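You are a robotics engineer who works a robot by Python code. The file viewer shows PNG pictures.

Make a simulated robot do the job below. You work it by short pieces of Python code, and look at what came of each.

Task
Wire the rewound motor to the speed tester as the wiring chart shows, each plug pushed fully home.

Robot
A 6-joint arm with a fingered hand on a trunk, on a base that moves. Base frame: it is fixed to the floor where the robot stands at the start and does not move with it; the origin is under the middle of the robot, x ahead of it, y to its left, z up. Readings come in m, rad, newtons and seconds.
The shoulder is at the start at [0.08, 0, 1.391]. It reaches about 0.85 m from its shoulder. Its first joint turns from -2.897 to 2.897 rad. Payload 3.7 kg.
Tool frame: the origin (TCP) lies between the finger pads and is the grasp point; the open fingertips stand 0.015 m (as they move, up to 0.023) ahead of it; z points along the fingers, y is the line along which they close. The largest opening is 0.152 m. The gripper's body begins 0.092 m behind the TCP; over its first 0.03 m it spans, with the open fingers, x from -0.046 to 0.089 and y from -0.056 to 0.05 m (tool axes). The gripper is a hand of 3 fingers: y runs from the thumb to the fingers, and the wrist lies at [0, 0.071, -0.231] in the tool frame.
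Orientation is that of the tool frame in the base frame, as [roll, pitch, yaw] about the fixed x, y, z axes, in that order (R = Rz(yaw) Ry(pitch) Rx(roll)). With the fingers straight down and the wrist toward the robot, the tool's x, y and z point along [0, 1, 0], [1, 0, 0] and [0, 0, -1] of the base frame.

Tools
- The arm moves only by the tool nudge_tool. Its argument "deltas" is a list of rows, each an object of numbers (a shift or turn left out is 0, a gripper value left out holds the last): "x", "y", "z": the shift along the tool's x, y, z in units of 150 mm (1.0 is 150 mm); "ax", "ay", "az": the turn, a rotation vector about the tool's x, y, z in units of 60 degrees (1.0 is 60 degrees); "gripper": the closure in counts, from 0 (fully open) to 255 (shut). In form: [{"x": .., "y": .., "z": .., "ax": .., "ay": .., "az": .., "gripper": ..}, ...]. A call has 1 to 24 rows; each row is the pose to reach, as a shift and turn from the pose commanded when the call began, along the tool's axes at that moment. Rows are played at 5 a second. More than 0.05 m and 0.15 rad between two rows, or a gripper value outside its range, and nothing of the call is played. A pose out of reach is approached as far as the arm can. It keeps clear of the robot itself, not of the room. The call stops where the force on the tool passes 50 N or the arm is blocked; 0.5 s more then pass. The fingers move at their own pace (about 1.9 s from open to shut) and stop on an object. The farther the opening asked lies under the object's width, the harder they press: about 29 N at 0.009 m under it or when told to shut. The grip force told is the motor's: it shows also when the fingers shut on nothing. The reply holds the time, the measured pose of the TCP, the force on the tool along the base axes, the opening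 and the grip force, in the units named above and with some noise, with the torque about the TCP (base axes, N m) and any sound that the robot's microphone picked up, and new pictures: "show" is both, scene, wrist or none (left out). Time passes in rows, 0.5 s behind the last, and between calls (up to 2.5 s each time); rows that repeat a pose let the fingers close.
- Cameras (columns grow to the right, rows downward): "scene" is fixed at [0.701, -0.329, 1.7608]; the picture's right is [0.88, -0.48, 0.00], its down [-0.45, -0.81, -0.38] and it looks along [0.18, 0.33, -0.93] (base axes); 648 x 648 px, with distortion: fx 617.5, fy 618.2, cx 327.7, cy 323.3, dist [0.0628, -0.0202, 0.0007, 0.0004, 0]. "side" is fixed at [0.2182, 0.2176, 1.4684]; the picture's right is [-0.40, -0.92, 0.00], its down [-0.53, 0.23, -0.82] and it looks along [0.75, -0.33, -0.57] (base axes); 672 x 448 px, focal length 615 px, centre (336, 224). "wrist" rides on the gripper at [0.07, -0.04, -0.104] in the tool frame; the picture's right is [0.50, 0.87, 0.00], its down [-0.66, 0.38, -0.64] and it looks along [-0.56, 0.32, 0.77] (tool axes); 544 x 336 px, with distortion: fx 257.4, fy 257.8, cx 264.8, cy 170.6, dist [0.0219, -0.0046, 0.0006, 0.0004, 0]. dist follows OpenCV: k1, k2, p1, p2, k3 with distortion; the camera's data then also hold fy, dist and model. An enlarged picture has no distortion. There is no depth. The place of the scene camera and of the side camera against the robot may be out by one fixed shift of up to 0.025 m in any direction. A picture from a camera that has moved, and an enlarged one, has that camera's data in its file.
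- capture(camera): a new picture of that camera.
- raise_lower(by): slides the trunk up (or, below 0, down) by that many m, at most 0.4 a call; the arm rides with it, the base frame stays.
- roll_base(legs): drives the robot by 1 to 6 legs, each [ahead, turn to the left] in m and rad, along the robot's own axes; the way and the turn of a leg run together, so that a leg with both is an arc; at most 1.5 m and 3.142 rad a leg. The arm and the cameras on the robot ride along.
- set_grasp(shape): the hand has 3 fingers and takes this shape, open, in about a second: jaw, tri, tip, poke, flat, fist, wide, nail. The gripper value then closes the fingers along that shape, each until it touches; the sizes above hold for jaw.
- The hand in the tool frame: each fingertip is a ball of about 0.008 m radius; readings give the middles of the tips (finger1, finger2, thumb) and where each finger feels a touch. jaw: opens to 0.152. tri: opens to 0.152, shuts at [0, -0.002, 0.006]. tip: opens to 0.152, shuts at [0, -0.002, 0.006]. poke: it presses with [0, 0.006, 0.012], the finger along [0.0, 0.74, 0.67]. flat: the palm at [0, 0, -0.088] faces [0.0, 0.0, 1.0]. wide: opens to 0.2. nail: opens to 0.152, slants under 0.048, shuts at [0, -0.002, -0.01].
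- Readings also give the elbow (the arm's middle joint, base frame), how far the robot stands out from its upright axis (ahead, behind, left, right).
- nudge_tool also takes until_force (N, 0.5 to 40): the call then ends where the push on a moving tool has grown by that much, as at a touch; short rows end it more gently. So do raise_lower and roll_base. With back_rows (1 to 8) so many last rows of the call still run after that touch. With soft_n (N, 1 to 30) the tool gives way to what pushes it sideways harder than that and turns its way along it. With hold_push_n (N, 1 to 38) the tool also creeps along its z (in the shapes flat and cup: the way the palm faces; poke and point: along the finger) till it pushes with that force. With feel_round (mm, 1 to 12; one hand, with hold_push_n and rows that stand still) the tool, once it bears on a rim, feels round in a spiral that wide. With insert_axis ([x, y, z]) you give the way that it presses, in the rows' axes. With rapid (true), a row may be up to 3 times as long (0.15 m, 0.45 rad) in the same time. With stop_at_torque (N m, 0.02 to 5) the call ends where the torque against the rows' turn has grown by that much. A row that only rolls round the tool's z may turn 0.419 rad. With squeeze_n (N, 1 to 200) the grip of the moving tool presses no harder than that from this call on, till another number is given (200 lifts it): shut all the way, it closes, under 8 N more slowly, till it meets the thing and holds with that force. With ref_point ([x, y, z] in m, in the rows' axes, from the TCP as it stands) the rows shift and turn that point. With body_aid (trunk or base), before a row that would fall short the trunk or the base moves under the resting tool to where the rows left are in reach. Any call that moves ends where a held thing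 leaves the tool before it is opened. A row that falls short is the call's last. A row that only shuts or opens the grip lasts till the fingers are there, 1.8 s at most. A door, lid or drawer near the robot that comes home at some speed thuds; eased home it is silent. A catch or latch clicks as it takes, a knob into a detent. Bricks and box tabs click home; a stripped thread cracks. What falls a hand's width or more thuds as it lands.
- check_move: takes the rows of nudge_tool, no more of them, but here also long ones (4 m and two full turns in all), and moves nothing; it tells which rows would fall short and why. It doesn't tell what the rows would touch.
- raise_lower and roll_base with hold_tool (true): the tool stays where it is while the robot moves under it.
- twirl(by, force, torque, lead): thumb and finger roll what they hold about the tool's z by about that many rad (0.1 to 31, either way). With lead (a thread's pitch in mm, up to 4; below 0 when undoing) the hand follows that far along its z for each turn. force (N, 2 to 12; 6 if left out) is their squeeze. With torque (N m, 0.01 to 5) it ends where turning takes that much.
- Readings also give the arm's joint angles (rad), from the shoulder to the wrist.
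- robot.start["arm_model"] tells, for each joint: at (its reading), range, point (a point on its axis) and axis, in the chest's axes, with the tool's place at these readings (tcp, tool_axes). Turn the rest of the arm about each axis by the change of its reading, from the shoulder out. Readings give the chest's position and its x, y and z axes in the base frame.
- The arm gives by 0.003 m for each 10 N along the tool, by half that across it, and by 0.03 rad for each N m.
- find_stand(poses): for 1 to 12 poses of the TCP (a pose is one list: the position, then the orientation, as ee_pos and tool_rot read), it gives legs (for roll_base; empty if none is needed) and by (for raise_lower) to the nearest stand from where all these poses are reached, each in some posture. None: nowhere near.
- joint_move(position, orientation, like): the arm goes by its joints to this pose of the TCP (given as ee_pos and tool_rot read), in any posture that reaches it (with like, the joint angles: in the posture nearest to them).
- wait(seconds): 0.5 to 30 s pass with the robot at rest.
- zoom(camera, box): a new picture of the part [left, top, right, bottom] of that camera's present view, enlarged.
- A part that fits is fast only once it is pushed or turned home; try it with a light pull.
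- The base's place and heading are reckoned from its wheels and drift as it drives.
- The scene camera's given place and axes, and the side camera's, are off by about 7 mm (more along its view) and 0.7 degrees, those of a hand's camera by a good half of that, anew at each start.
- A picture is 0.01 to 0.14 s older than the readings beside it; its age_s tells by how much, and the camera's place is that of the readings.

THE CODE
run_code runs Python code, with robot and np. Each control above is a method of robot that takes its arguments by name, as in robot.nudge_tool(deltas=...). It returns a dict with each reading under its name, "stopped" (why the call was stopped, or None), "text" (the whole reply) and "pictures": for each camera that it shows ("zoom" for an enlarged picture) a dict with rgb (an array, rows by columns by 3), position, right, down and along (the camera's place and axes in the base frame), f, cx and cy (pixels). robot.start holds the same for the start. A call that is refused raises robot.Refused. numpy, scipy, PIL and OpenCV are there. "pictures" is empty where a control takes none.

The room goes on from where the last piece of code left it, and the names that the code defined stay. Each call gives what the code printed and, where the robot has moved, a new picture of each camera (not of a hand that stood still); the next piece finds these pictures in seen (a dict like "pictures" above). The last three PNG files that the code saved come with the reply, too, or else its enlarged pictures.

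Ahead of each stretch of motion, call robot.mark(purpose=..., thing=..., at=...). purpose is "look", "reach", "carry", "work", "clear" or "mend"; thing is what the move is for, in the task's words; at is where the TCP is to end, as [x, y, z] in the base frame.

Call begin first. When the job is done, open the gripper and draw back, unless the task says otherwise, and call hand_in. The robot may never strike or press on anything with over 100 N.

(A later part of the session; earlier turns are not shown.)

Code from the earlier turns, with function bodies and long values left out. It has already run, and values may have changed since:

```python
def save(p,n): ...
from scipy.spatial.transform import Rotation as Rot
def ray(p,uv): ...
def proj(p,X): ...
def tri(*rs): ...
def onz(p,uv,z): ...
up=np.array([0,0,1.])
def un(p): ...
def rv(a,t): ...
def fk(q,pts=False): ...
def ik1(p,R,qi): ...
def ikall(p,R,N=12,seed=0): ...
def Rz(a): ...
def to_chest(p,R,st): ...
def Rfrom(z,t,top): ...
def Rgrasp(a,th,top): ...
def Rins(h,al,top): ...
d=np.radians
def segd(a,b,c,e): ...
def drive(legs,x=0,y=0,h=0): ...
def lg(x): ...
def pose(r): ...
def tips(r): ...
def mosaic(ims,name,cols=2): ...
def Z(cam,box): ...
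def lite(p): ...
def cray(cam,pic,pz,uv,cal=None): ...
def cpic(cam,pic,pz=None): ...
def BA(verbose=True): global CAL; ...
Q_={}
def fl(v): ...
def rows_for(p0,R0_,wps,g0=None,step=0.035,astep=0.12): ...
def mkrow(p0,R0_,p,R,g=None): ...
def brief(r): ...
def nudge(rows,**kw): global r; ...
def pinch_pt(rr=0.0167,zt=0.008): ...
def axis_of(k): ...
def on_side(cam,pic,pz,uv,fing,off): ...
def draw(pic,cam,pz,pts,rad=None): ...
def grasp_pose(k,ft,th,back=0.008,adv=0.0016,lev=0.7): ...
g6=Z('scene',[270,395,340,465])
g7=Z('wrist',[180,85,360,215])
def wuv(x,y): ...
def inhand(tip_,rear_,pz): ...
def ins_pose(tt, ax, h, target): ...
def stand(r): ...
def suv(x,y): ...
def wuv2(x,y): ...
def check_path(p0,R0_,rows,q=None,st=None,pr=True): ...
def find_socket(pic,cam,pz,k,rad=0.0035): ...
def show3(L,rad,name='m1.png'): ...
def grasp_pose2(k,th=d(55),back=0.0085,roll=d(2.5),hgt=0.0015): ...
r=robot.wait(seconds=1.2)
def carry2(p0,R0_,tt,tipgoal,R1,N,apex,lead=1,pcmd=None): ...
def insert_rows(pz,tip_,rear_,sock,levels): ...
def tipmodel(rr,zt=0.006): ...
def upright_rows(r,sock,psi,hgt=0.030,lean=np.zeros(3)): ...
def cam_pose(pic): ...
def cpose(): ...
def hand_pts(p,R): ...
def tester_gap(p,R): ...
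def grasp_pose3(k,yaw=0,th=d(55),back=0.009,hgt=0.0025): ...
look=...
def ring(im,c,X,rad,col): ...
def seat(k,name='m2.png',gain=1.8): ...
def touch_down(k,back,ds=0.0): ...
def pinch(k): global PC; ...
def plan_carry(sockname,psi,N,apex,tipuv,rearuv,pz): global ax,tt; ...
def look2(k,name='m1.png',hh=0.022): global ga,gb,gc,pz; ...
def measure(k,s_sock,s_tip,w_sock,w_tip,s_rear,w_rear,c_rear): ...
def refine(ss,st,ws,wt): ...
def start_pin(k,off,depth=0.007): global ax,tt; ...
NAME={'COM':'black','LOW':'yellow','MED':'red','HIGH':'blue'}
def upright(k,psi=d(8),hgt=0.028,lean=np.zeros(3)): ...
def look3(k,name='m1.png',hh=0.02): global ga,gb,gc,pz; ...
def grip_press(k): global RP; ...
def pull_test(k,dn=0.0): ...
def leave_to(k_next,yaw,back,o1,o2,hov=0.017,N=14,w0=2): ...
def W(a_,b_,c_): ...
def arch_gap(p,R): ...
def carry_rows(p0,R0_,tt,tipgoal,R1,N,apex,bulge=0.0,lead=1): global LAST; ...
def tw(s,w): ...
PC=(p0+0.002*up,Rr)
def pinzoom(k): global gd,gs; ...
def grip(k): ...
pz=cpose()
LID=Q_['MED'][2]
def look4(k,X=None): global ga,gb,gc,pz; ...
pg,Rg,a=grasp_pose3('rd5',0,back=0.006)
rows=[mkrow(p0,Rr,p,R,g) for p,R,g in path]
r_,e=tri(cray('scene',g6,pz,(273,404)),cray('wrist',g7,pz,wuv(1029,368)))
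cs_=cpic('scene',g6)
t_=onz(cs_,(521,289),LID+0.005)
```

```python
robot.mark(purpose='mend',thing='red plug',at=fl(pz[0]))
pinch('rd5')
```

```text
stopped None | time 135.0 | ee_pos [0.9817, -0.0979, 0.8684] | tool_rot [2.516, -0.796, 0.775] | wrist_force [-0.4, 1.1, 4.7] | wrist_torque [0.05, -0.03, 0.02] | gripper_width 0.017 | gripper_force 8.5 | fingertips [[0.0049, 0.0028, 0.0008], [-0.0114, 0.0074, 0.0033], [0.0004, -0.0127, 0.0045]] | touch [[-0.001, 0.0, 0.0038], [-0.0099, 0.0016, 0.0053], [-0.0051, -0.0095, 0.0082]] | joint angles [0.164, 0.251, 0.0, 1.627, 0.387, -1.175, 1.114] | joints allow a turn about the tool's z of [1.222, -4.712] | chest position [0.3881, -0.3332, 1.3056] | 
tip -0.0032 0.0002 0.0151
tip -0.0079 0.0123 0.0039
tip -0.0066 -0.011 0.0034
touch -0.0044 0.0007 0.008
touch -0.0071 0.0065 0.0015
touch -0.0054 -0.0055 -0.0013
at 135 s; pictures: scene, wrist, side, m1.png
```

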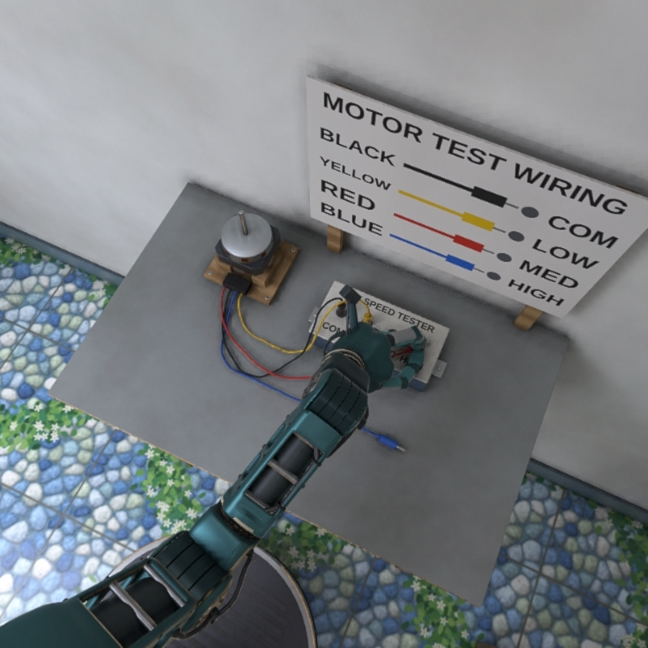

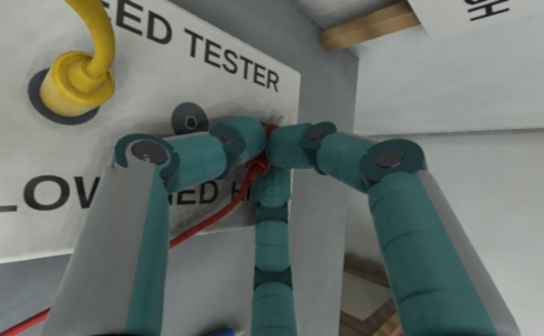

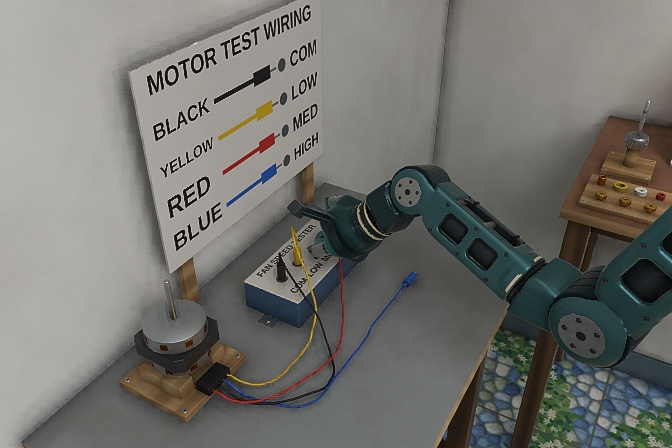

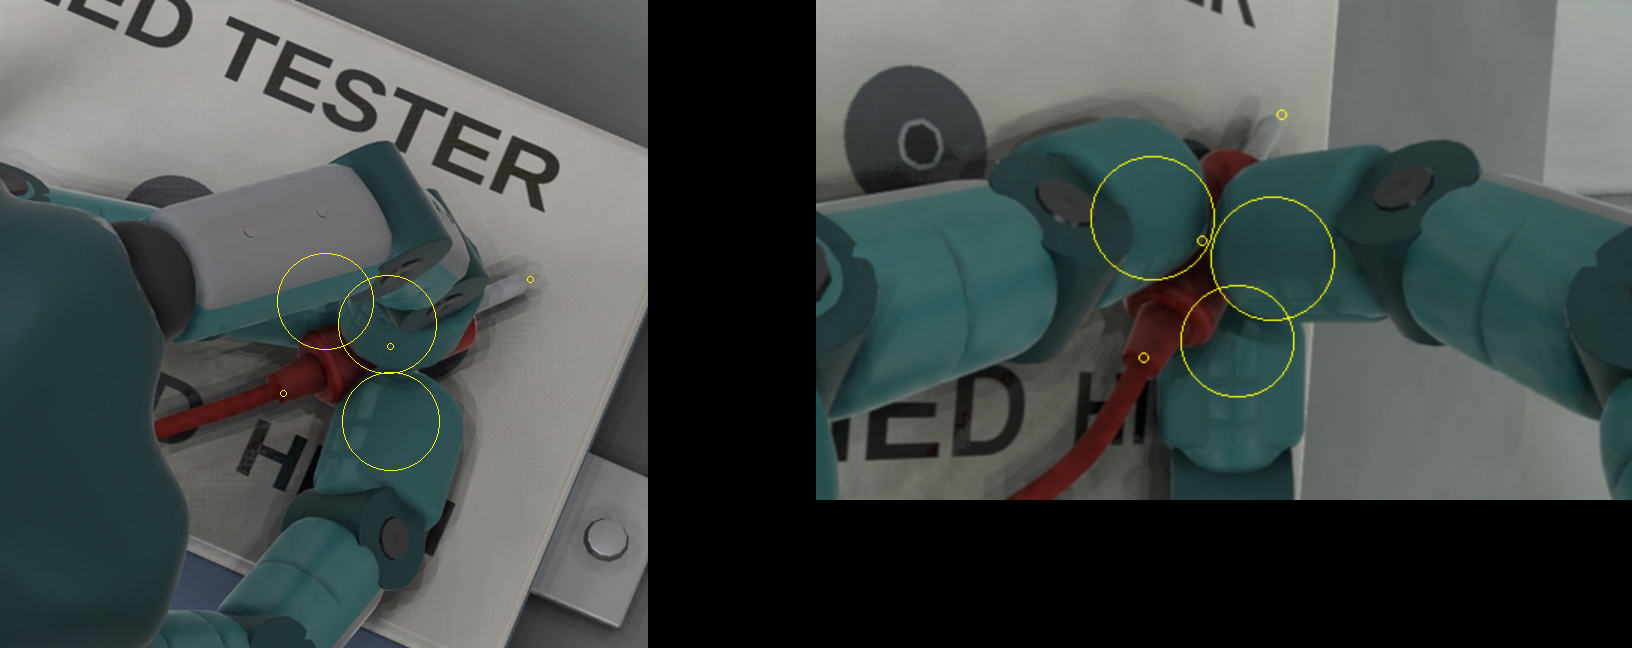

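```python
p0,Rr=PC; nudge([mkrow(p0,Rr,p0+dz*up,Rr) for dz in(0,0,0.001,0.002)],squeeze_n=7); PC=(p0+0.002*up,Rr); look('rd5')
```

```text
stopped None | time 136.0 | ee_pos [0.9817, -0.0984, 0.8686] | tool_rot [2.515, -0.795, 0.775] | wrist_force [-0.8, 1.9, 3.6] | wrist_torque [0.05, -0.03, 0.01] | gripper_width 0.0171 | gripper_force 7.0 | fingertips [[0.0054, 0.0029, 0.0009], [-0.0116, 0.0069, 0.0051], [0.0001, -0.0143, 0.0053]] | touch [None, [-0.0114, 0.0018, 0.0048], [-0.0038, -0.0109, 0.0082]] | joint angles [0.166, 0.251, 0.0, 1.628, 0.387, -1.18, 1.114] | joints allow a turn about the tool's z of [1.222, -4.712] | chest position [0.3882, -0.333, 1.3055] | 
tip -0.0028 0.0004 0.0156
tip -0.0067 0.0123 0.0027
tip -0.0065 -0.0119 0.0022
touch -0.0082 0.0078 0.0009
touch -0.0052 -0.007 -0.0008
at 136 s; pictures: scene, wrist, side, m1.png
```

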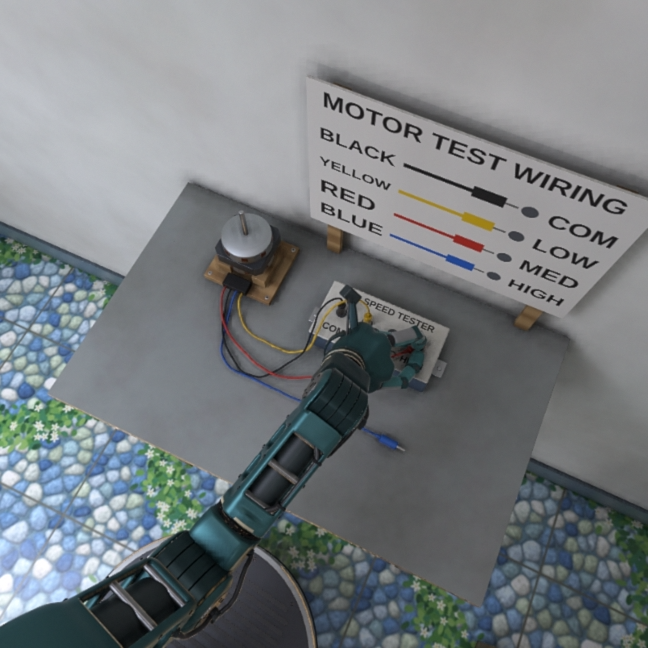

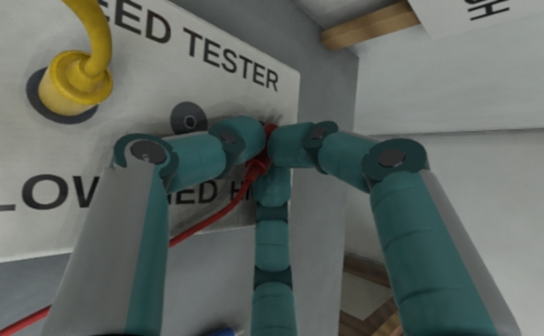

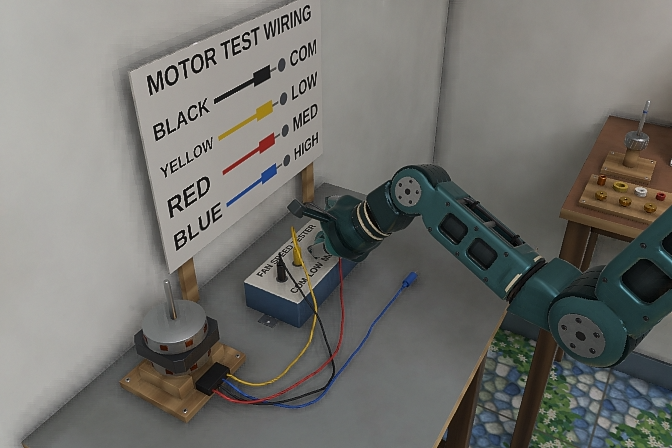

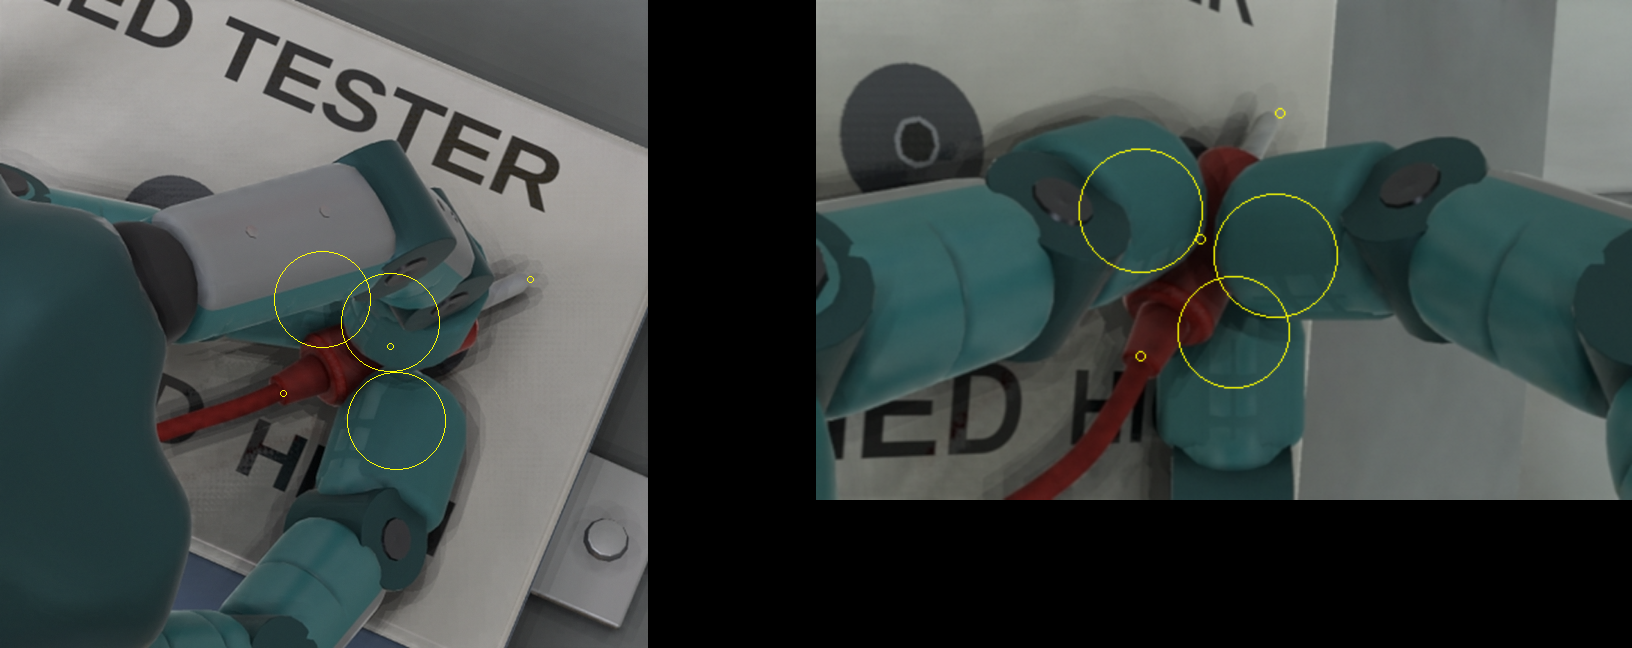

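```python
BULGE=0.012;LEAD=1
rows,pi_,ok=plan_carry('MED',d(16),16,0.89,((524,280),(1274,118)),((277,389),(1140,357)),pz)
print(ok)
print([round(float(arch_gap(PC[0]+PC[1]@np.array([w['x'],w['y'],w['z']])*0.15,PC[1]@Rot.from_rotvec(np.array([w['ax'],w['ay'],w['az']])*d(60)).as_matrix())),3) for w in rows])
```

```text
[ 1.0139 -0.0981  0.8562] [np.float64(0.0002532098123075209), np.float64(0.00025320981230761)] [ 0.9658 -0.0971  0.8631] [np.float64(2.1845132721059163e-06), np.float64(2.1845132722100073e-06)] 0.04866365666964426
tip in tool [0.0078 0.0032 0.0345] axis [0.3855 0.226  0.8946] alpha 26.541488097870804
tip [array([0.677, 0.761, 0.856]), array([0.677, 0.761, 0.862]), array([0.677, 0.761, 0.866]), array([0.677, 0.761, 0.869]), array([0.675, 0.76 , 0.873]), array([0.673, 0.759, 0.876]), array([0.67 , 0.758, 0.879]), array([0.665, 0.757, 0.881]), array([0.66 , 0.756, 0.883]), array([0.654, 0.754, 0.883]), array([0.648, 0.753, 0.882]), array([0.642, 0.751, 0.881]), array([0.637, 0.75 , 0.879]), array([0.632, 0.749, 0.876]), array([0.628, 0.748, 0.872]), array([0.624, 0.747, 0.869]), array([0.622, 0.747, 0.865]), array([0.62 , 0.747, 0.861])]
[-0.004, 0.002, 0.007, 0.013, 0.018, 0.024, 0.029, 0.034, 0.038, 0.041, 0.043, 0.043, 0.043, 0.039, 0.034, 0.029, 0.024, 0.02]
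0 [0.658 0.734 0.869] [ 0.17  0.25  0.    1.63  0.39 -1.18  1.11] 0.0 cam [0.5466 0.7274 0.9788]
3 [0.6573 0.7371 0.8872] [ 0.18  0.34  0.    1.64  0.42 -1.31  1.37] 0.0 cam [0.5693 0.7512 1.0159]
6 [0.6524 0.7405 0.9044] [ 0.21  0.47  0.    1.59  0.5  -1.41  1.71] 0.0 cam [0.6093 0.7806 1.0494]
9 [0.6423 0.7417 0.914 ] [ 0.25  0.57  0.    1.49  0.6  -1.44  2.02] 0.0 cam [0.6507 0.7992 1.0594]
12 [0.6322 0.7422 0.9132] [ 0.3   0.63  0.    1.35  0.7  -1.4   2.29] 0.0 cam [0.6924 0.806  1.0428]
15 [0.6285 0.7432 0.9037] [ 0.36  0.68  0.    1.17  0.82 -1.31  2.49] 0.0 cam [0.7339 0.8016 1.0036]
17 [0.6274 0.7436 0.8961] [ 0.38  0.69  0.    1.1   0.87 -1.27  2.53] 0.0 cam [0.7454 0.7977 0.9835]
max cam n 0.806
every row is in reach
fingertips at the last pose, as now bent (base frame): [[0.972, -0.075, 0.892], [0.955, -0.066, 0.895], [0.978, -0.057, 0.895]]
False
[0.015, 0.015, 0.01, 0.007, 0.004, 0.011, 0.02, 0.028, 0.034, 0.037, 0.038, 0.038, 0.038, 0.038, 0.035, 0.033, 0.033, 0.03]
at 136 s; pictures: scene, wrist, side
```

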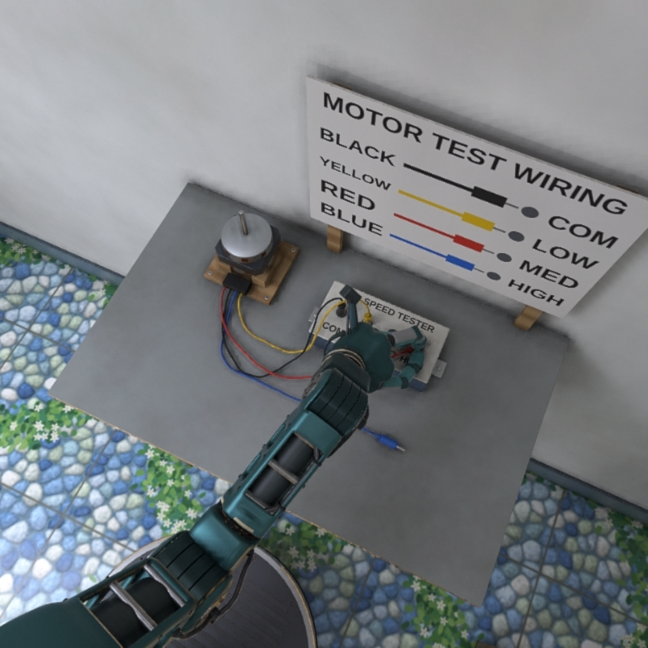

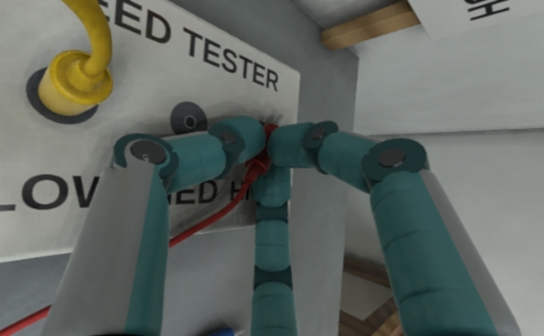

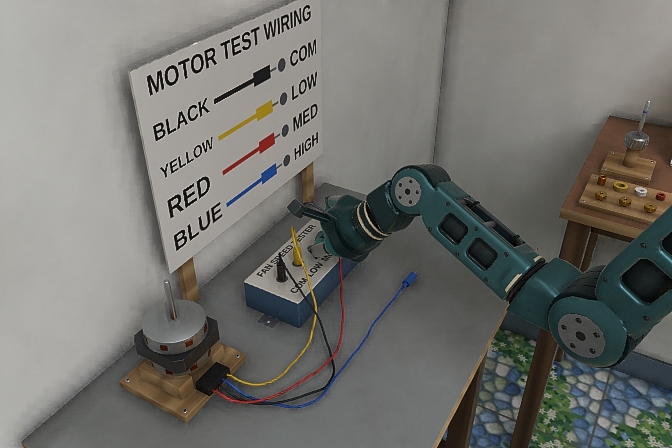

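```python
robot.mark(purpose='carry',thing='red plug to MED',at=fl(pi_))
nudge(rows);look2('MED');pinzoom('MED')
```

```text
stopped None | time 140.0 | ee_pos [0.9702, -0.0682, 0.8971] | tool_rot [-2.899, 0.4, -0.648] | wrist_force [1.2, -0.6, -0.9] | wrist_torque [0.02, 0.04, 0.01] | gripper_width 0.014 | gripper_force 2.9 | fingertips [[0.0099, 0.0063, 0.0042], [-0.0122, 0.0073, 0.0057], [-0.0001, -0.0137, 0.0066]] | touch [None, [-0.0105, 0.0016, 0.0065], [-0.0021, -0.0087, 0.006]] | joint angles [0.382, 0.691, 0.0, 1.098, 0.866, -1.276, 2.536] | joints allow a turn about the tool's z of [0.349, -0.698] | chest position [0.3885, -0.3328, 1.3057] |
at 140 s; pictures: scene, wrist, side, m1.png, m2.png
```

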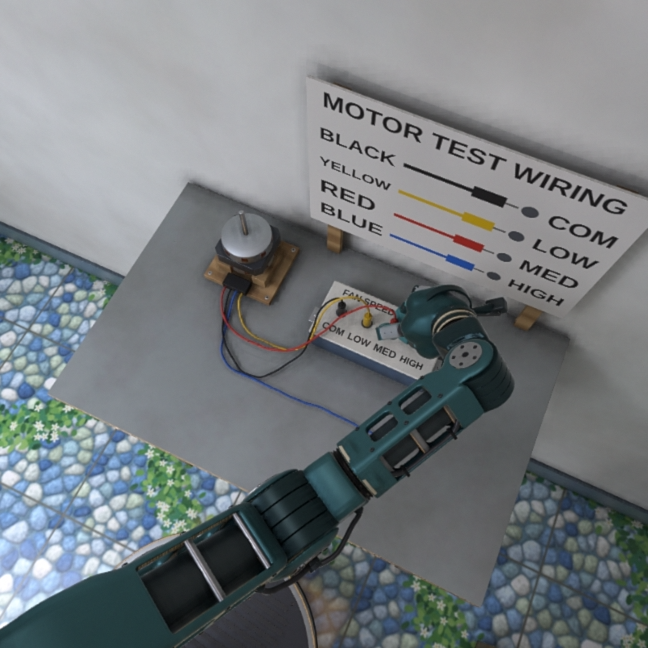

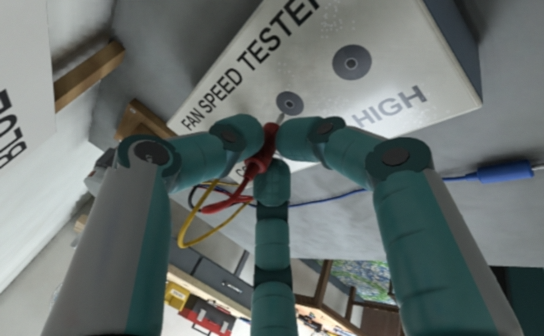

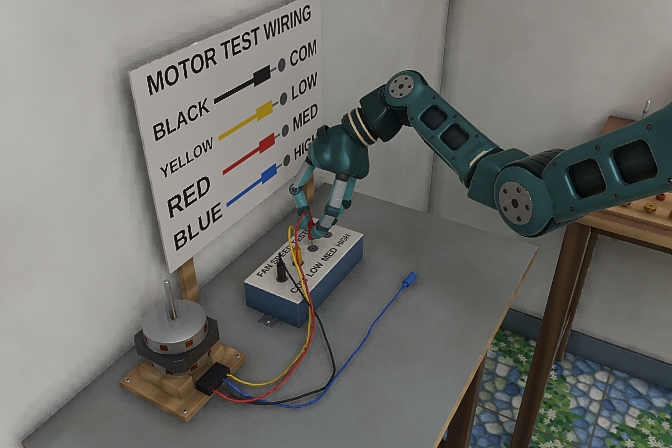

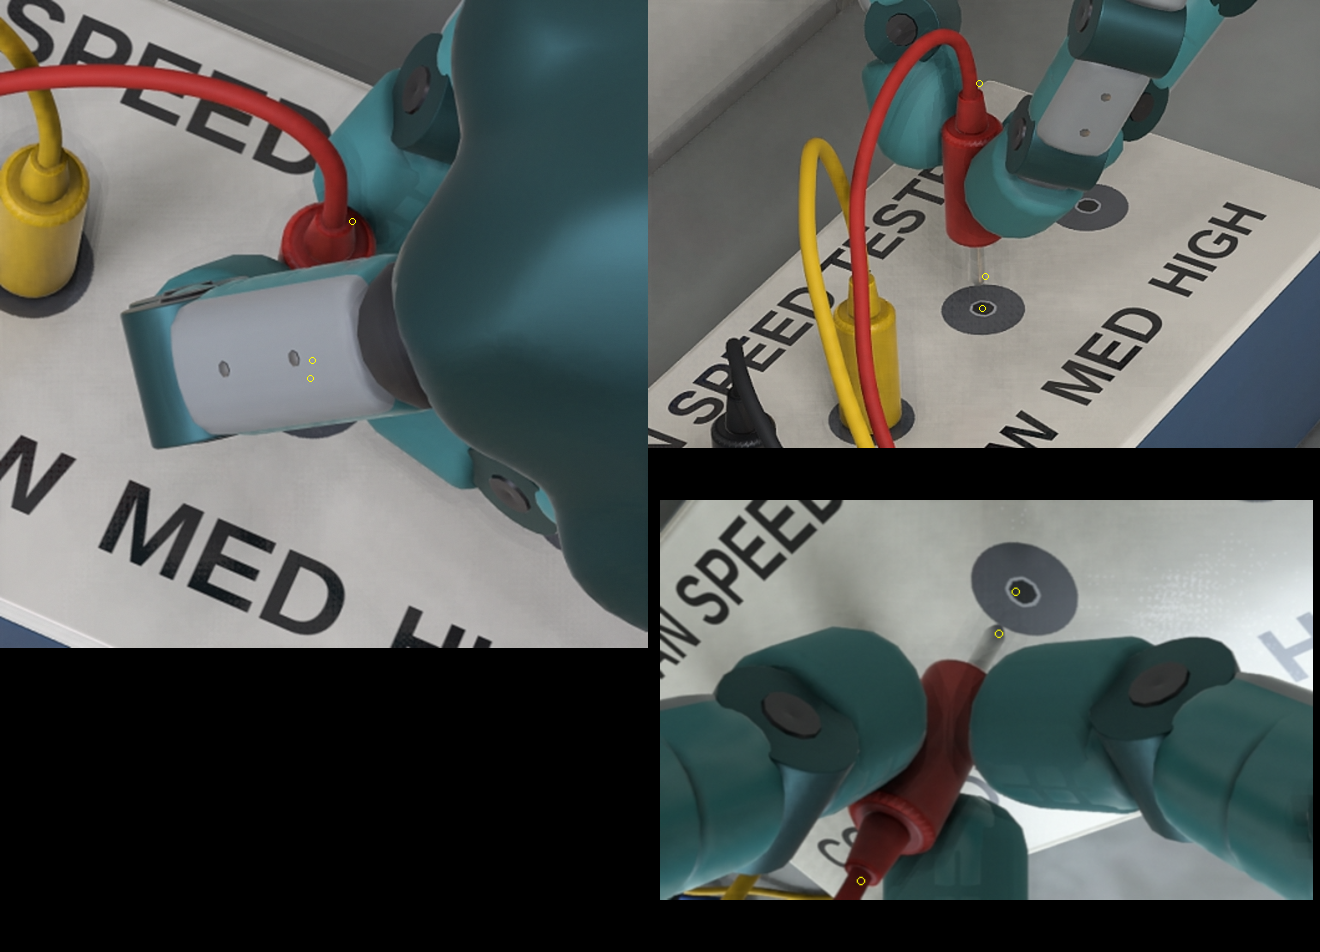

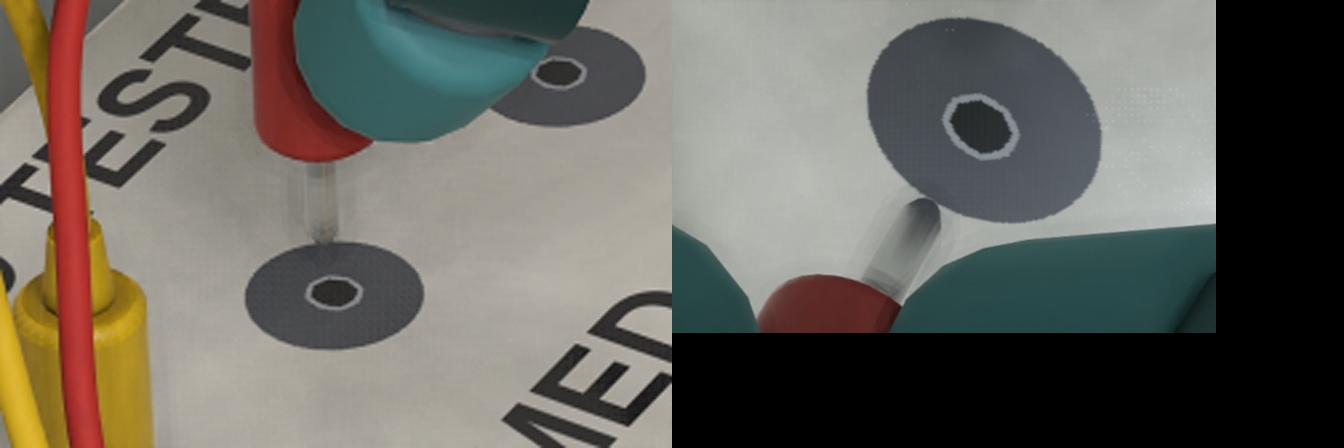

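```python
sock,tip_,rear_=measure('MED',(983,309),(978,283),(1023,592),(1000,628),(971,94),(859,876),(337,220))
off=refine((334,293),(325,243),(981,126),(927,203))
```

```text
sock [ 0.0005 -0.0004 -0.0003] [np.float64(0.0004588095198053913), np.float64(0.00045880951980547185)]
tip-sock [-0.0016 -0.      0.008 ] [np.float64(0.000579960556156409), np.float64(0.0005799605561562447)]
rear-tip A [-0.0015 -0.0002  0.0502] [np.float64(0.0004823602911596725), np.float64(0.0004823602911597368)]
rear-tip B [-0.0009 -0.0003  0.0496] [np.float64(0.0002992933631240037), np.float64(0.0002992933631238762)]
refined [-0.0019 -0.0002  0.0076] [np.float64(0.0002995159455187503), np.float64(0.0002995159455189959)]
at 140 s; pictures: none, as the robot has not moved
```

```python
start_pin('MED',off,depth=0.007);pinzoom('MED')
```

```text
tip in tool [0.0078 0.0029 0.0369] axis [0.4093 0.2199 0.8855] alpha 27.68340411876104
stopped None | time 141.9 | ee_pos [0.9724, -0.0721, 0.883] | tool_rot [-2.892, 0.421, -0.645] | wrist_force [0.6, 0.1, 3.4] | wrist_torque [0.01, 0.0, -0.01] | gripper_width 0.014 | gripper_force 6.0 | fingertips [[0.0093, 0.0055, 0.0035], [-0.0122, 0.0073, 0.0057], [-0.0001, -0.0137, 0.0066]] | touch [None, [-0.0092, 0.0016, 0.0067], [-0.0026, -0.0087, 0.0054]] | joint angles [0.396, 0.705, 0.0, 1.007, 0.908, -1.244, 2.478] | joints allow a turn about the tool's z of [0.349, -0.698] | chest position [0.3884, -0.3321, 1.3059] |
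at 142 s; pictures: scene, wrist, side, m1.png, m2.png
```

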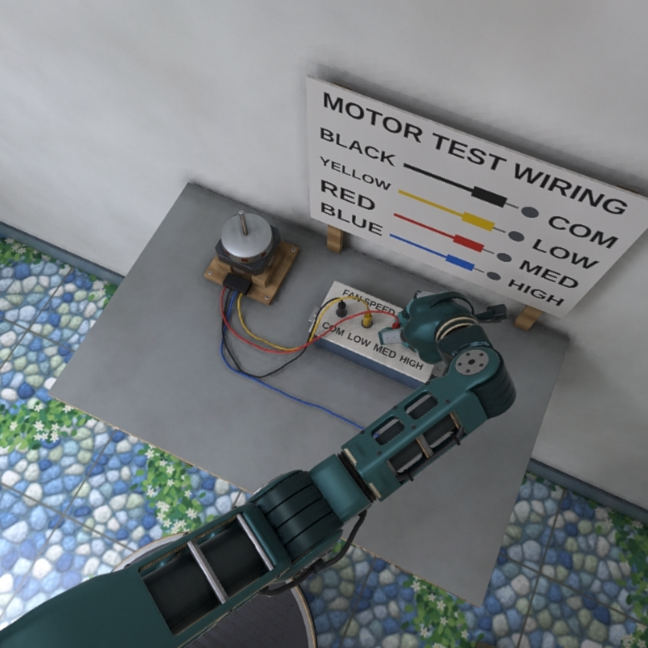

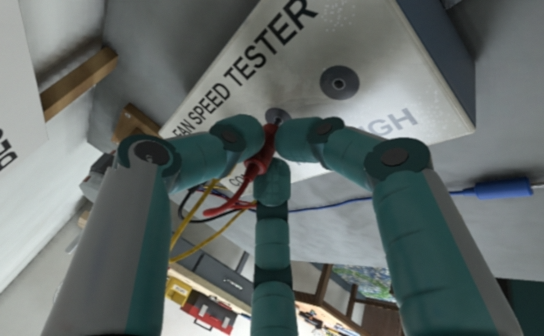

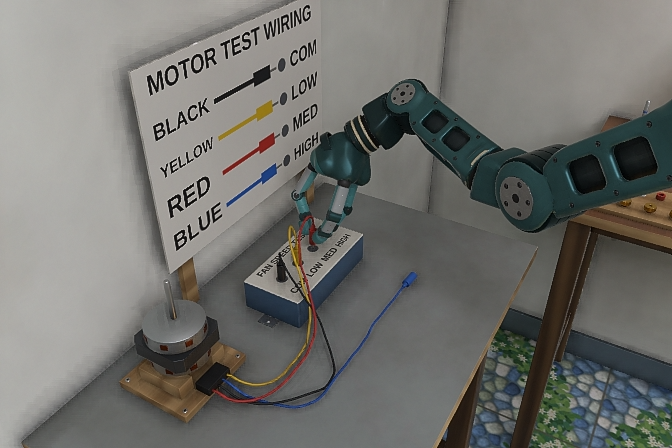

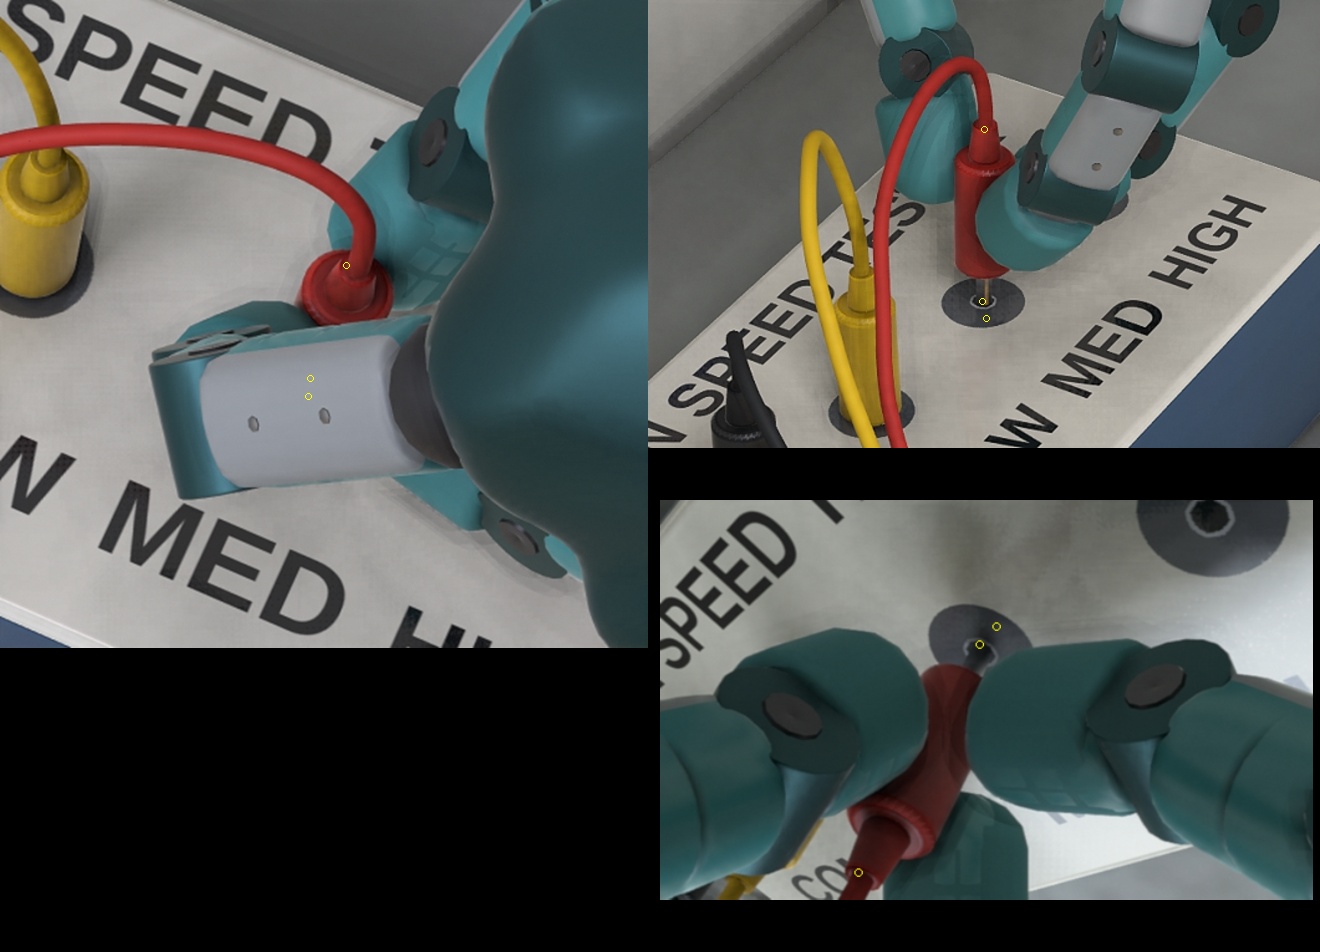

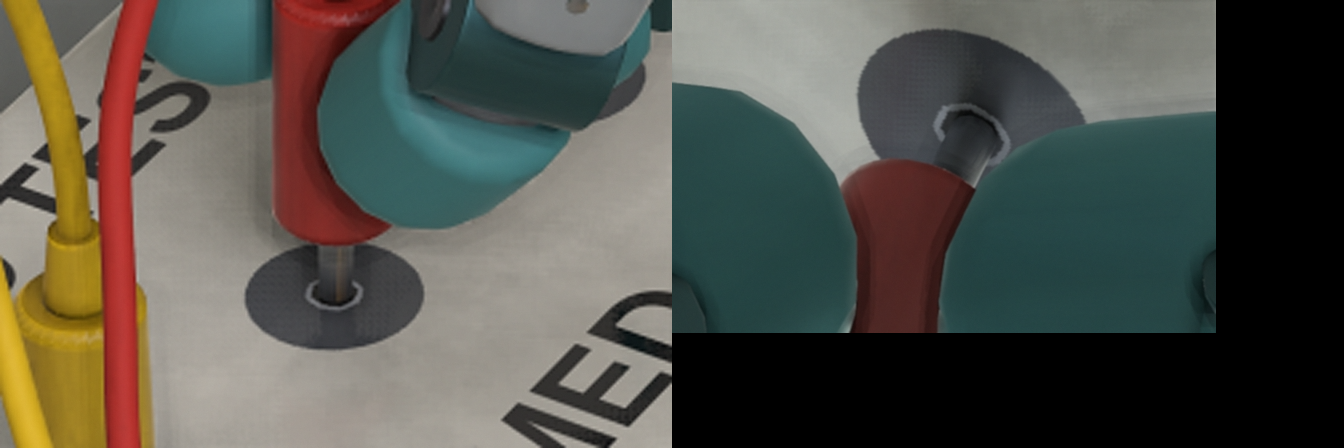

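```python
def swing(k,ang,N=4,dz=0.0):
    p0,Rr=cpose();F=np.array(r['fingertips']);mt=(F[1]+F[2])/2
    dn=Rr.T@(-up);w=np.cross([0,0,1],dn);w/=np.linalg.norm(w);print('alpha',np.degrees(np.arccos(dn[2])),'axis',w)
    mid=p0+Rr@mt;rows=[]
    for i in range(1,N+1):
        s=i/N;s=0.5*s+0.5*(3*s*s-2*s**3);R=Rr@Rot.from_rotvec(w*ang*s).as_matrix()
        rows.append(mkrow(p0,Rr,mid-dz*s*up-R@mt,R))
    mx=check_path(p0,Rr,rows,pr=False);ck=robot.check_move(deltas=rows)['text'];print(ck)
    assert mx<0.84 and 'every row is in reach' in ck
    robot.mark(purpose='work',thing=NAME[k]+' plug into '+k,at=fl(mid-dz*up-R@mt))
    nudge(rows);look3(k);pinzoom(k)
swing('MED',d(21),N=5)
```

```text
alpha 27.939679671317815 axis [-0.4821  0.8761  0.    ]
max cam n 0.807
every row is in reach
fingertips at the last pose, as now bent (base frame): [[0.974, -0.079, 0.879], [0.956, -0.067, 0.879], [0.98, -0.059, 0.879]]
stopped None | time 144.1 | ee_pos [0.971, -0.0699, 0.8849] | tool_rot [-3.086, 0.108, -0.7] | wrist_force [0.2, 0.3, 2.3] | wrist_torque [0.01, 0.03, 0.02] | gripper_width 0.0131 | gripper_force 2.9 | fingertips [[0.0093, 0.0055, 0.0035], [-0.0116, 0.0073, 0.005], [-0.0003, -0.0128, 0.0048]] | touch [None, [-0.0089, 0.0019, 0.0048], [-0.0026, -0.0075, 0.0049]] | joint angles [0.243, 0.675, 0.0, 1.215, 0.478, -1.292, 2.611] | joints allow a turn about the tool's z of [0.349, -1.047] | chest position [0.3885, -0.332, 1.3059] | 
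tips [array([ 0.0182, -0.0083,  0.0277]), array([-0.0017, -0.0149,  0.0284]), array([0.0046, 0.0073, 0.0285])] centre [ 0.007  -0.0053  0.0282]
at 144 s; pictures: scene, wrist, side, m1.png, m2.png
```

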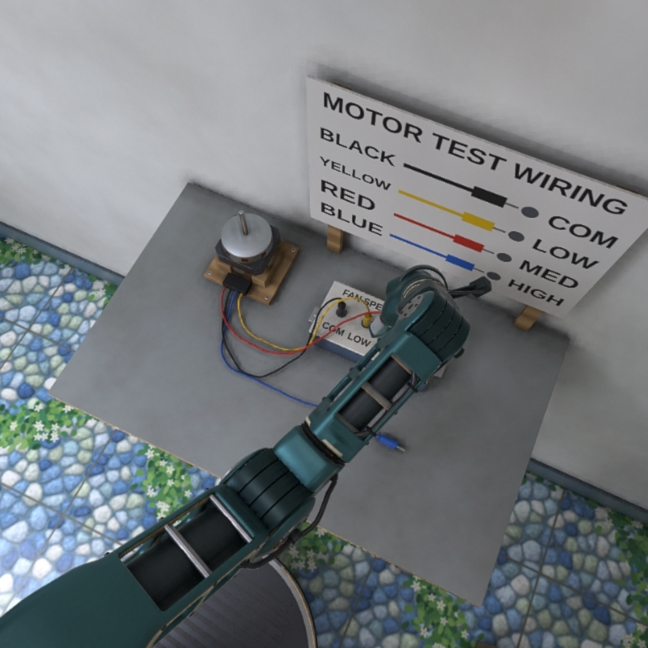

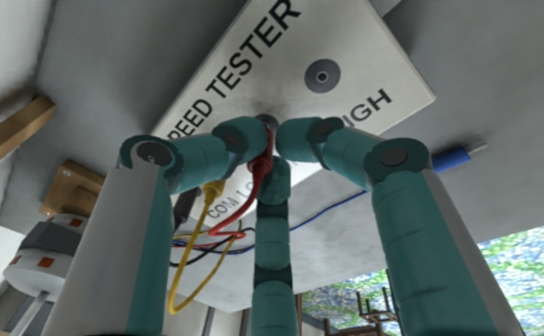

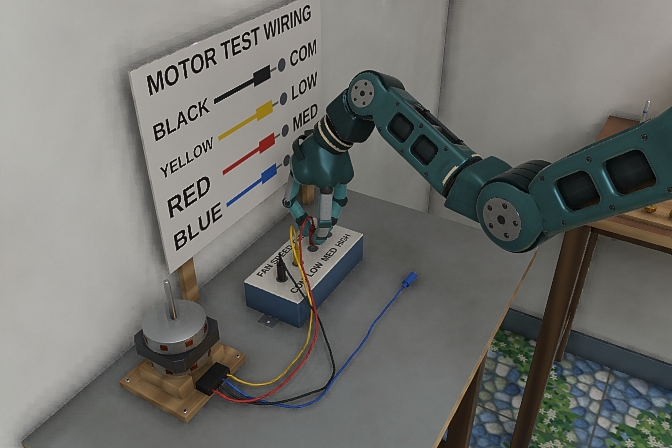

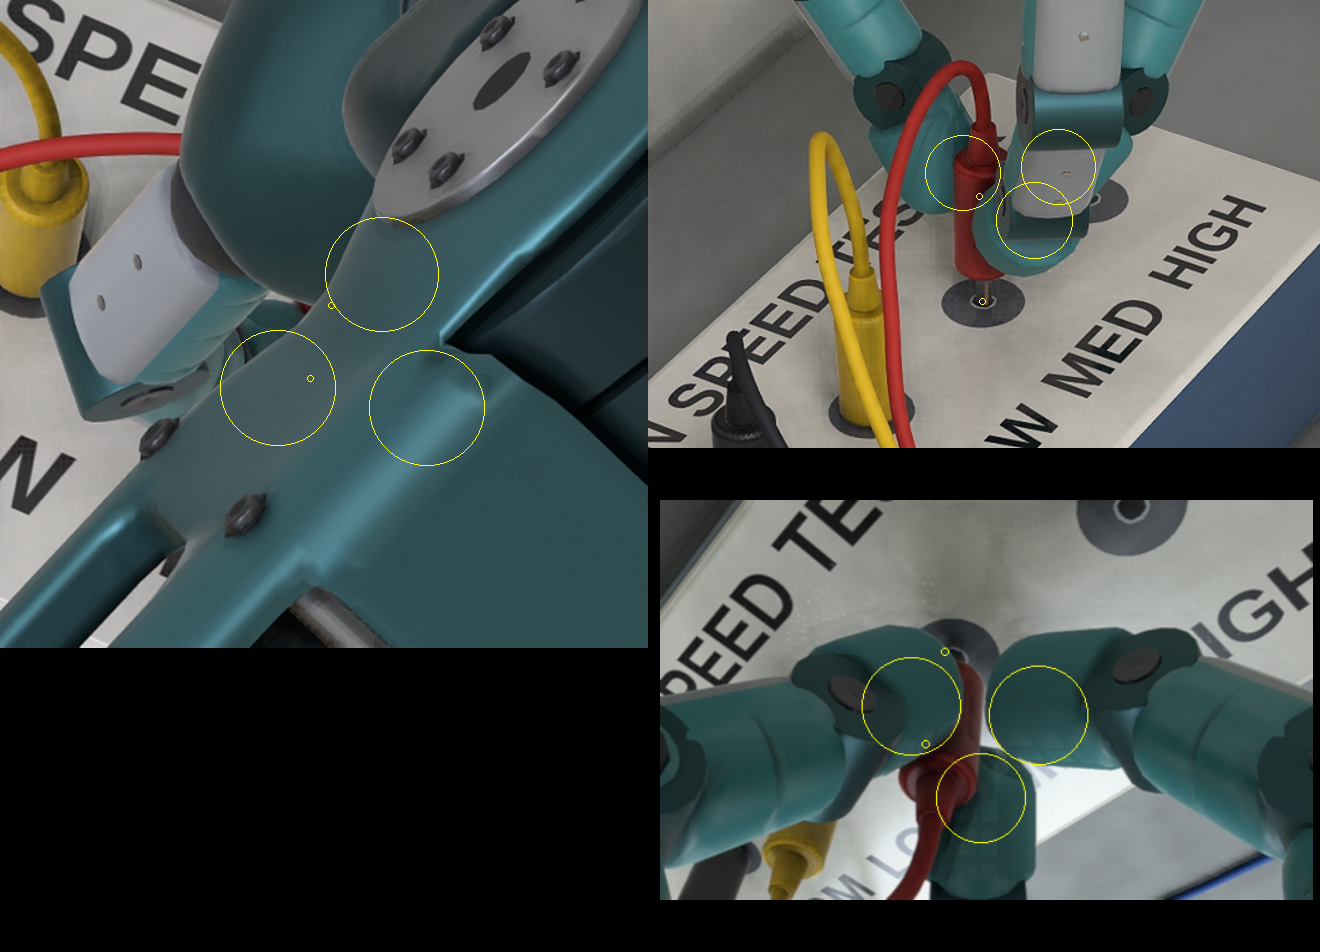

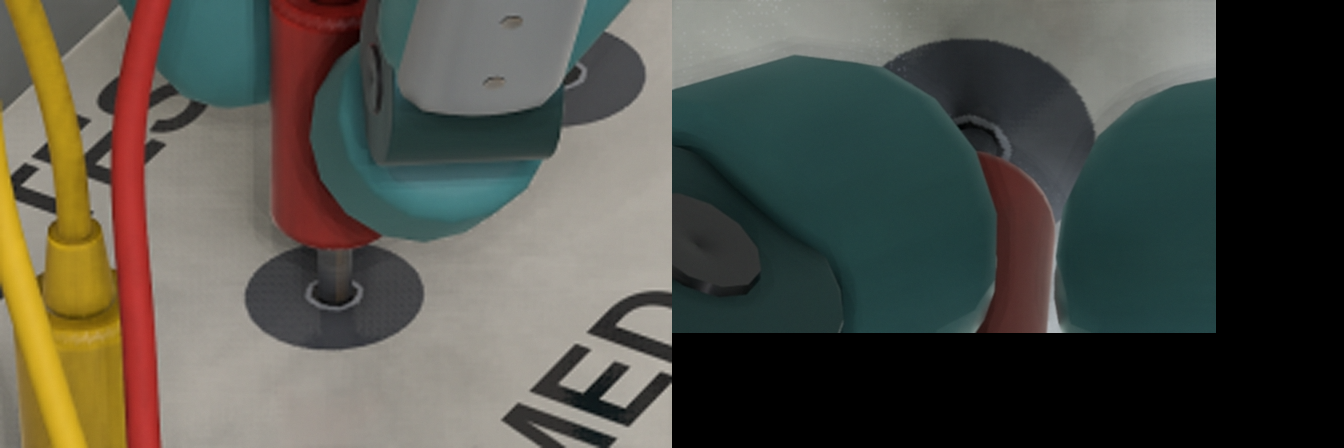

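```python
p0,Rr=cpose()
rows=[mkrow(p0,Rr,p0-dz*up,Rr,g) for dz,g in [(0.0003,247),(0.0008,247),(0.0015,247),(0.0025,247)]]
nudge(rows,squeeze_n=16);look3('MED');pinzoom('MED');print('force',un(np.array(r['wrist_force'])))
```

```text
stopped None | time 145.4 | ee_pos [0.9703, -0.07, 0.8824] | tool_rot [-3.091, 0.109, -0.699] | wrist_force [-0.5, 1.9, 2.8] | wrist_torque [0.05, 0.03, 0.02] | gripper_width 0.0114 | gripper_force 16.4 | fingertips [[0.0037, 0.0019, 0.0001], [-0.0104, 0.0057, 0.0052], [0.0, -0.0112, 0.0049]] | touch [[-0.0011, -0.0011, 0.002], [-0.0086, 0.0022, 0.0062], [-0.0018, -0.0085, 0.0053]] | joint angles [0.241, 0.675, 0.0, 1.204, 0.475, -1.288, 2.611] | joints allow a turn about the tool's z of [0.349, -1.047] | chest position [0.3883, -0.3317, 1.3058] | 
tips [array([ 0.0116, -0.0052,  0.0289]), array([-0.0017, -0.0121,  0.0251]), array([0.0044, 0.0068, 0.0252])] centre [ 0.0047 -0.0035  0.0264]
force [-1.8294  0.7163  2.8   ]
at 145 s; pictures: scene, wrist, side, m1.png, m2.png
```

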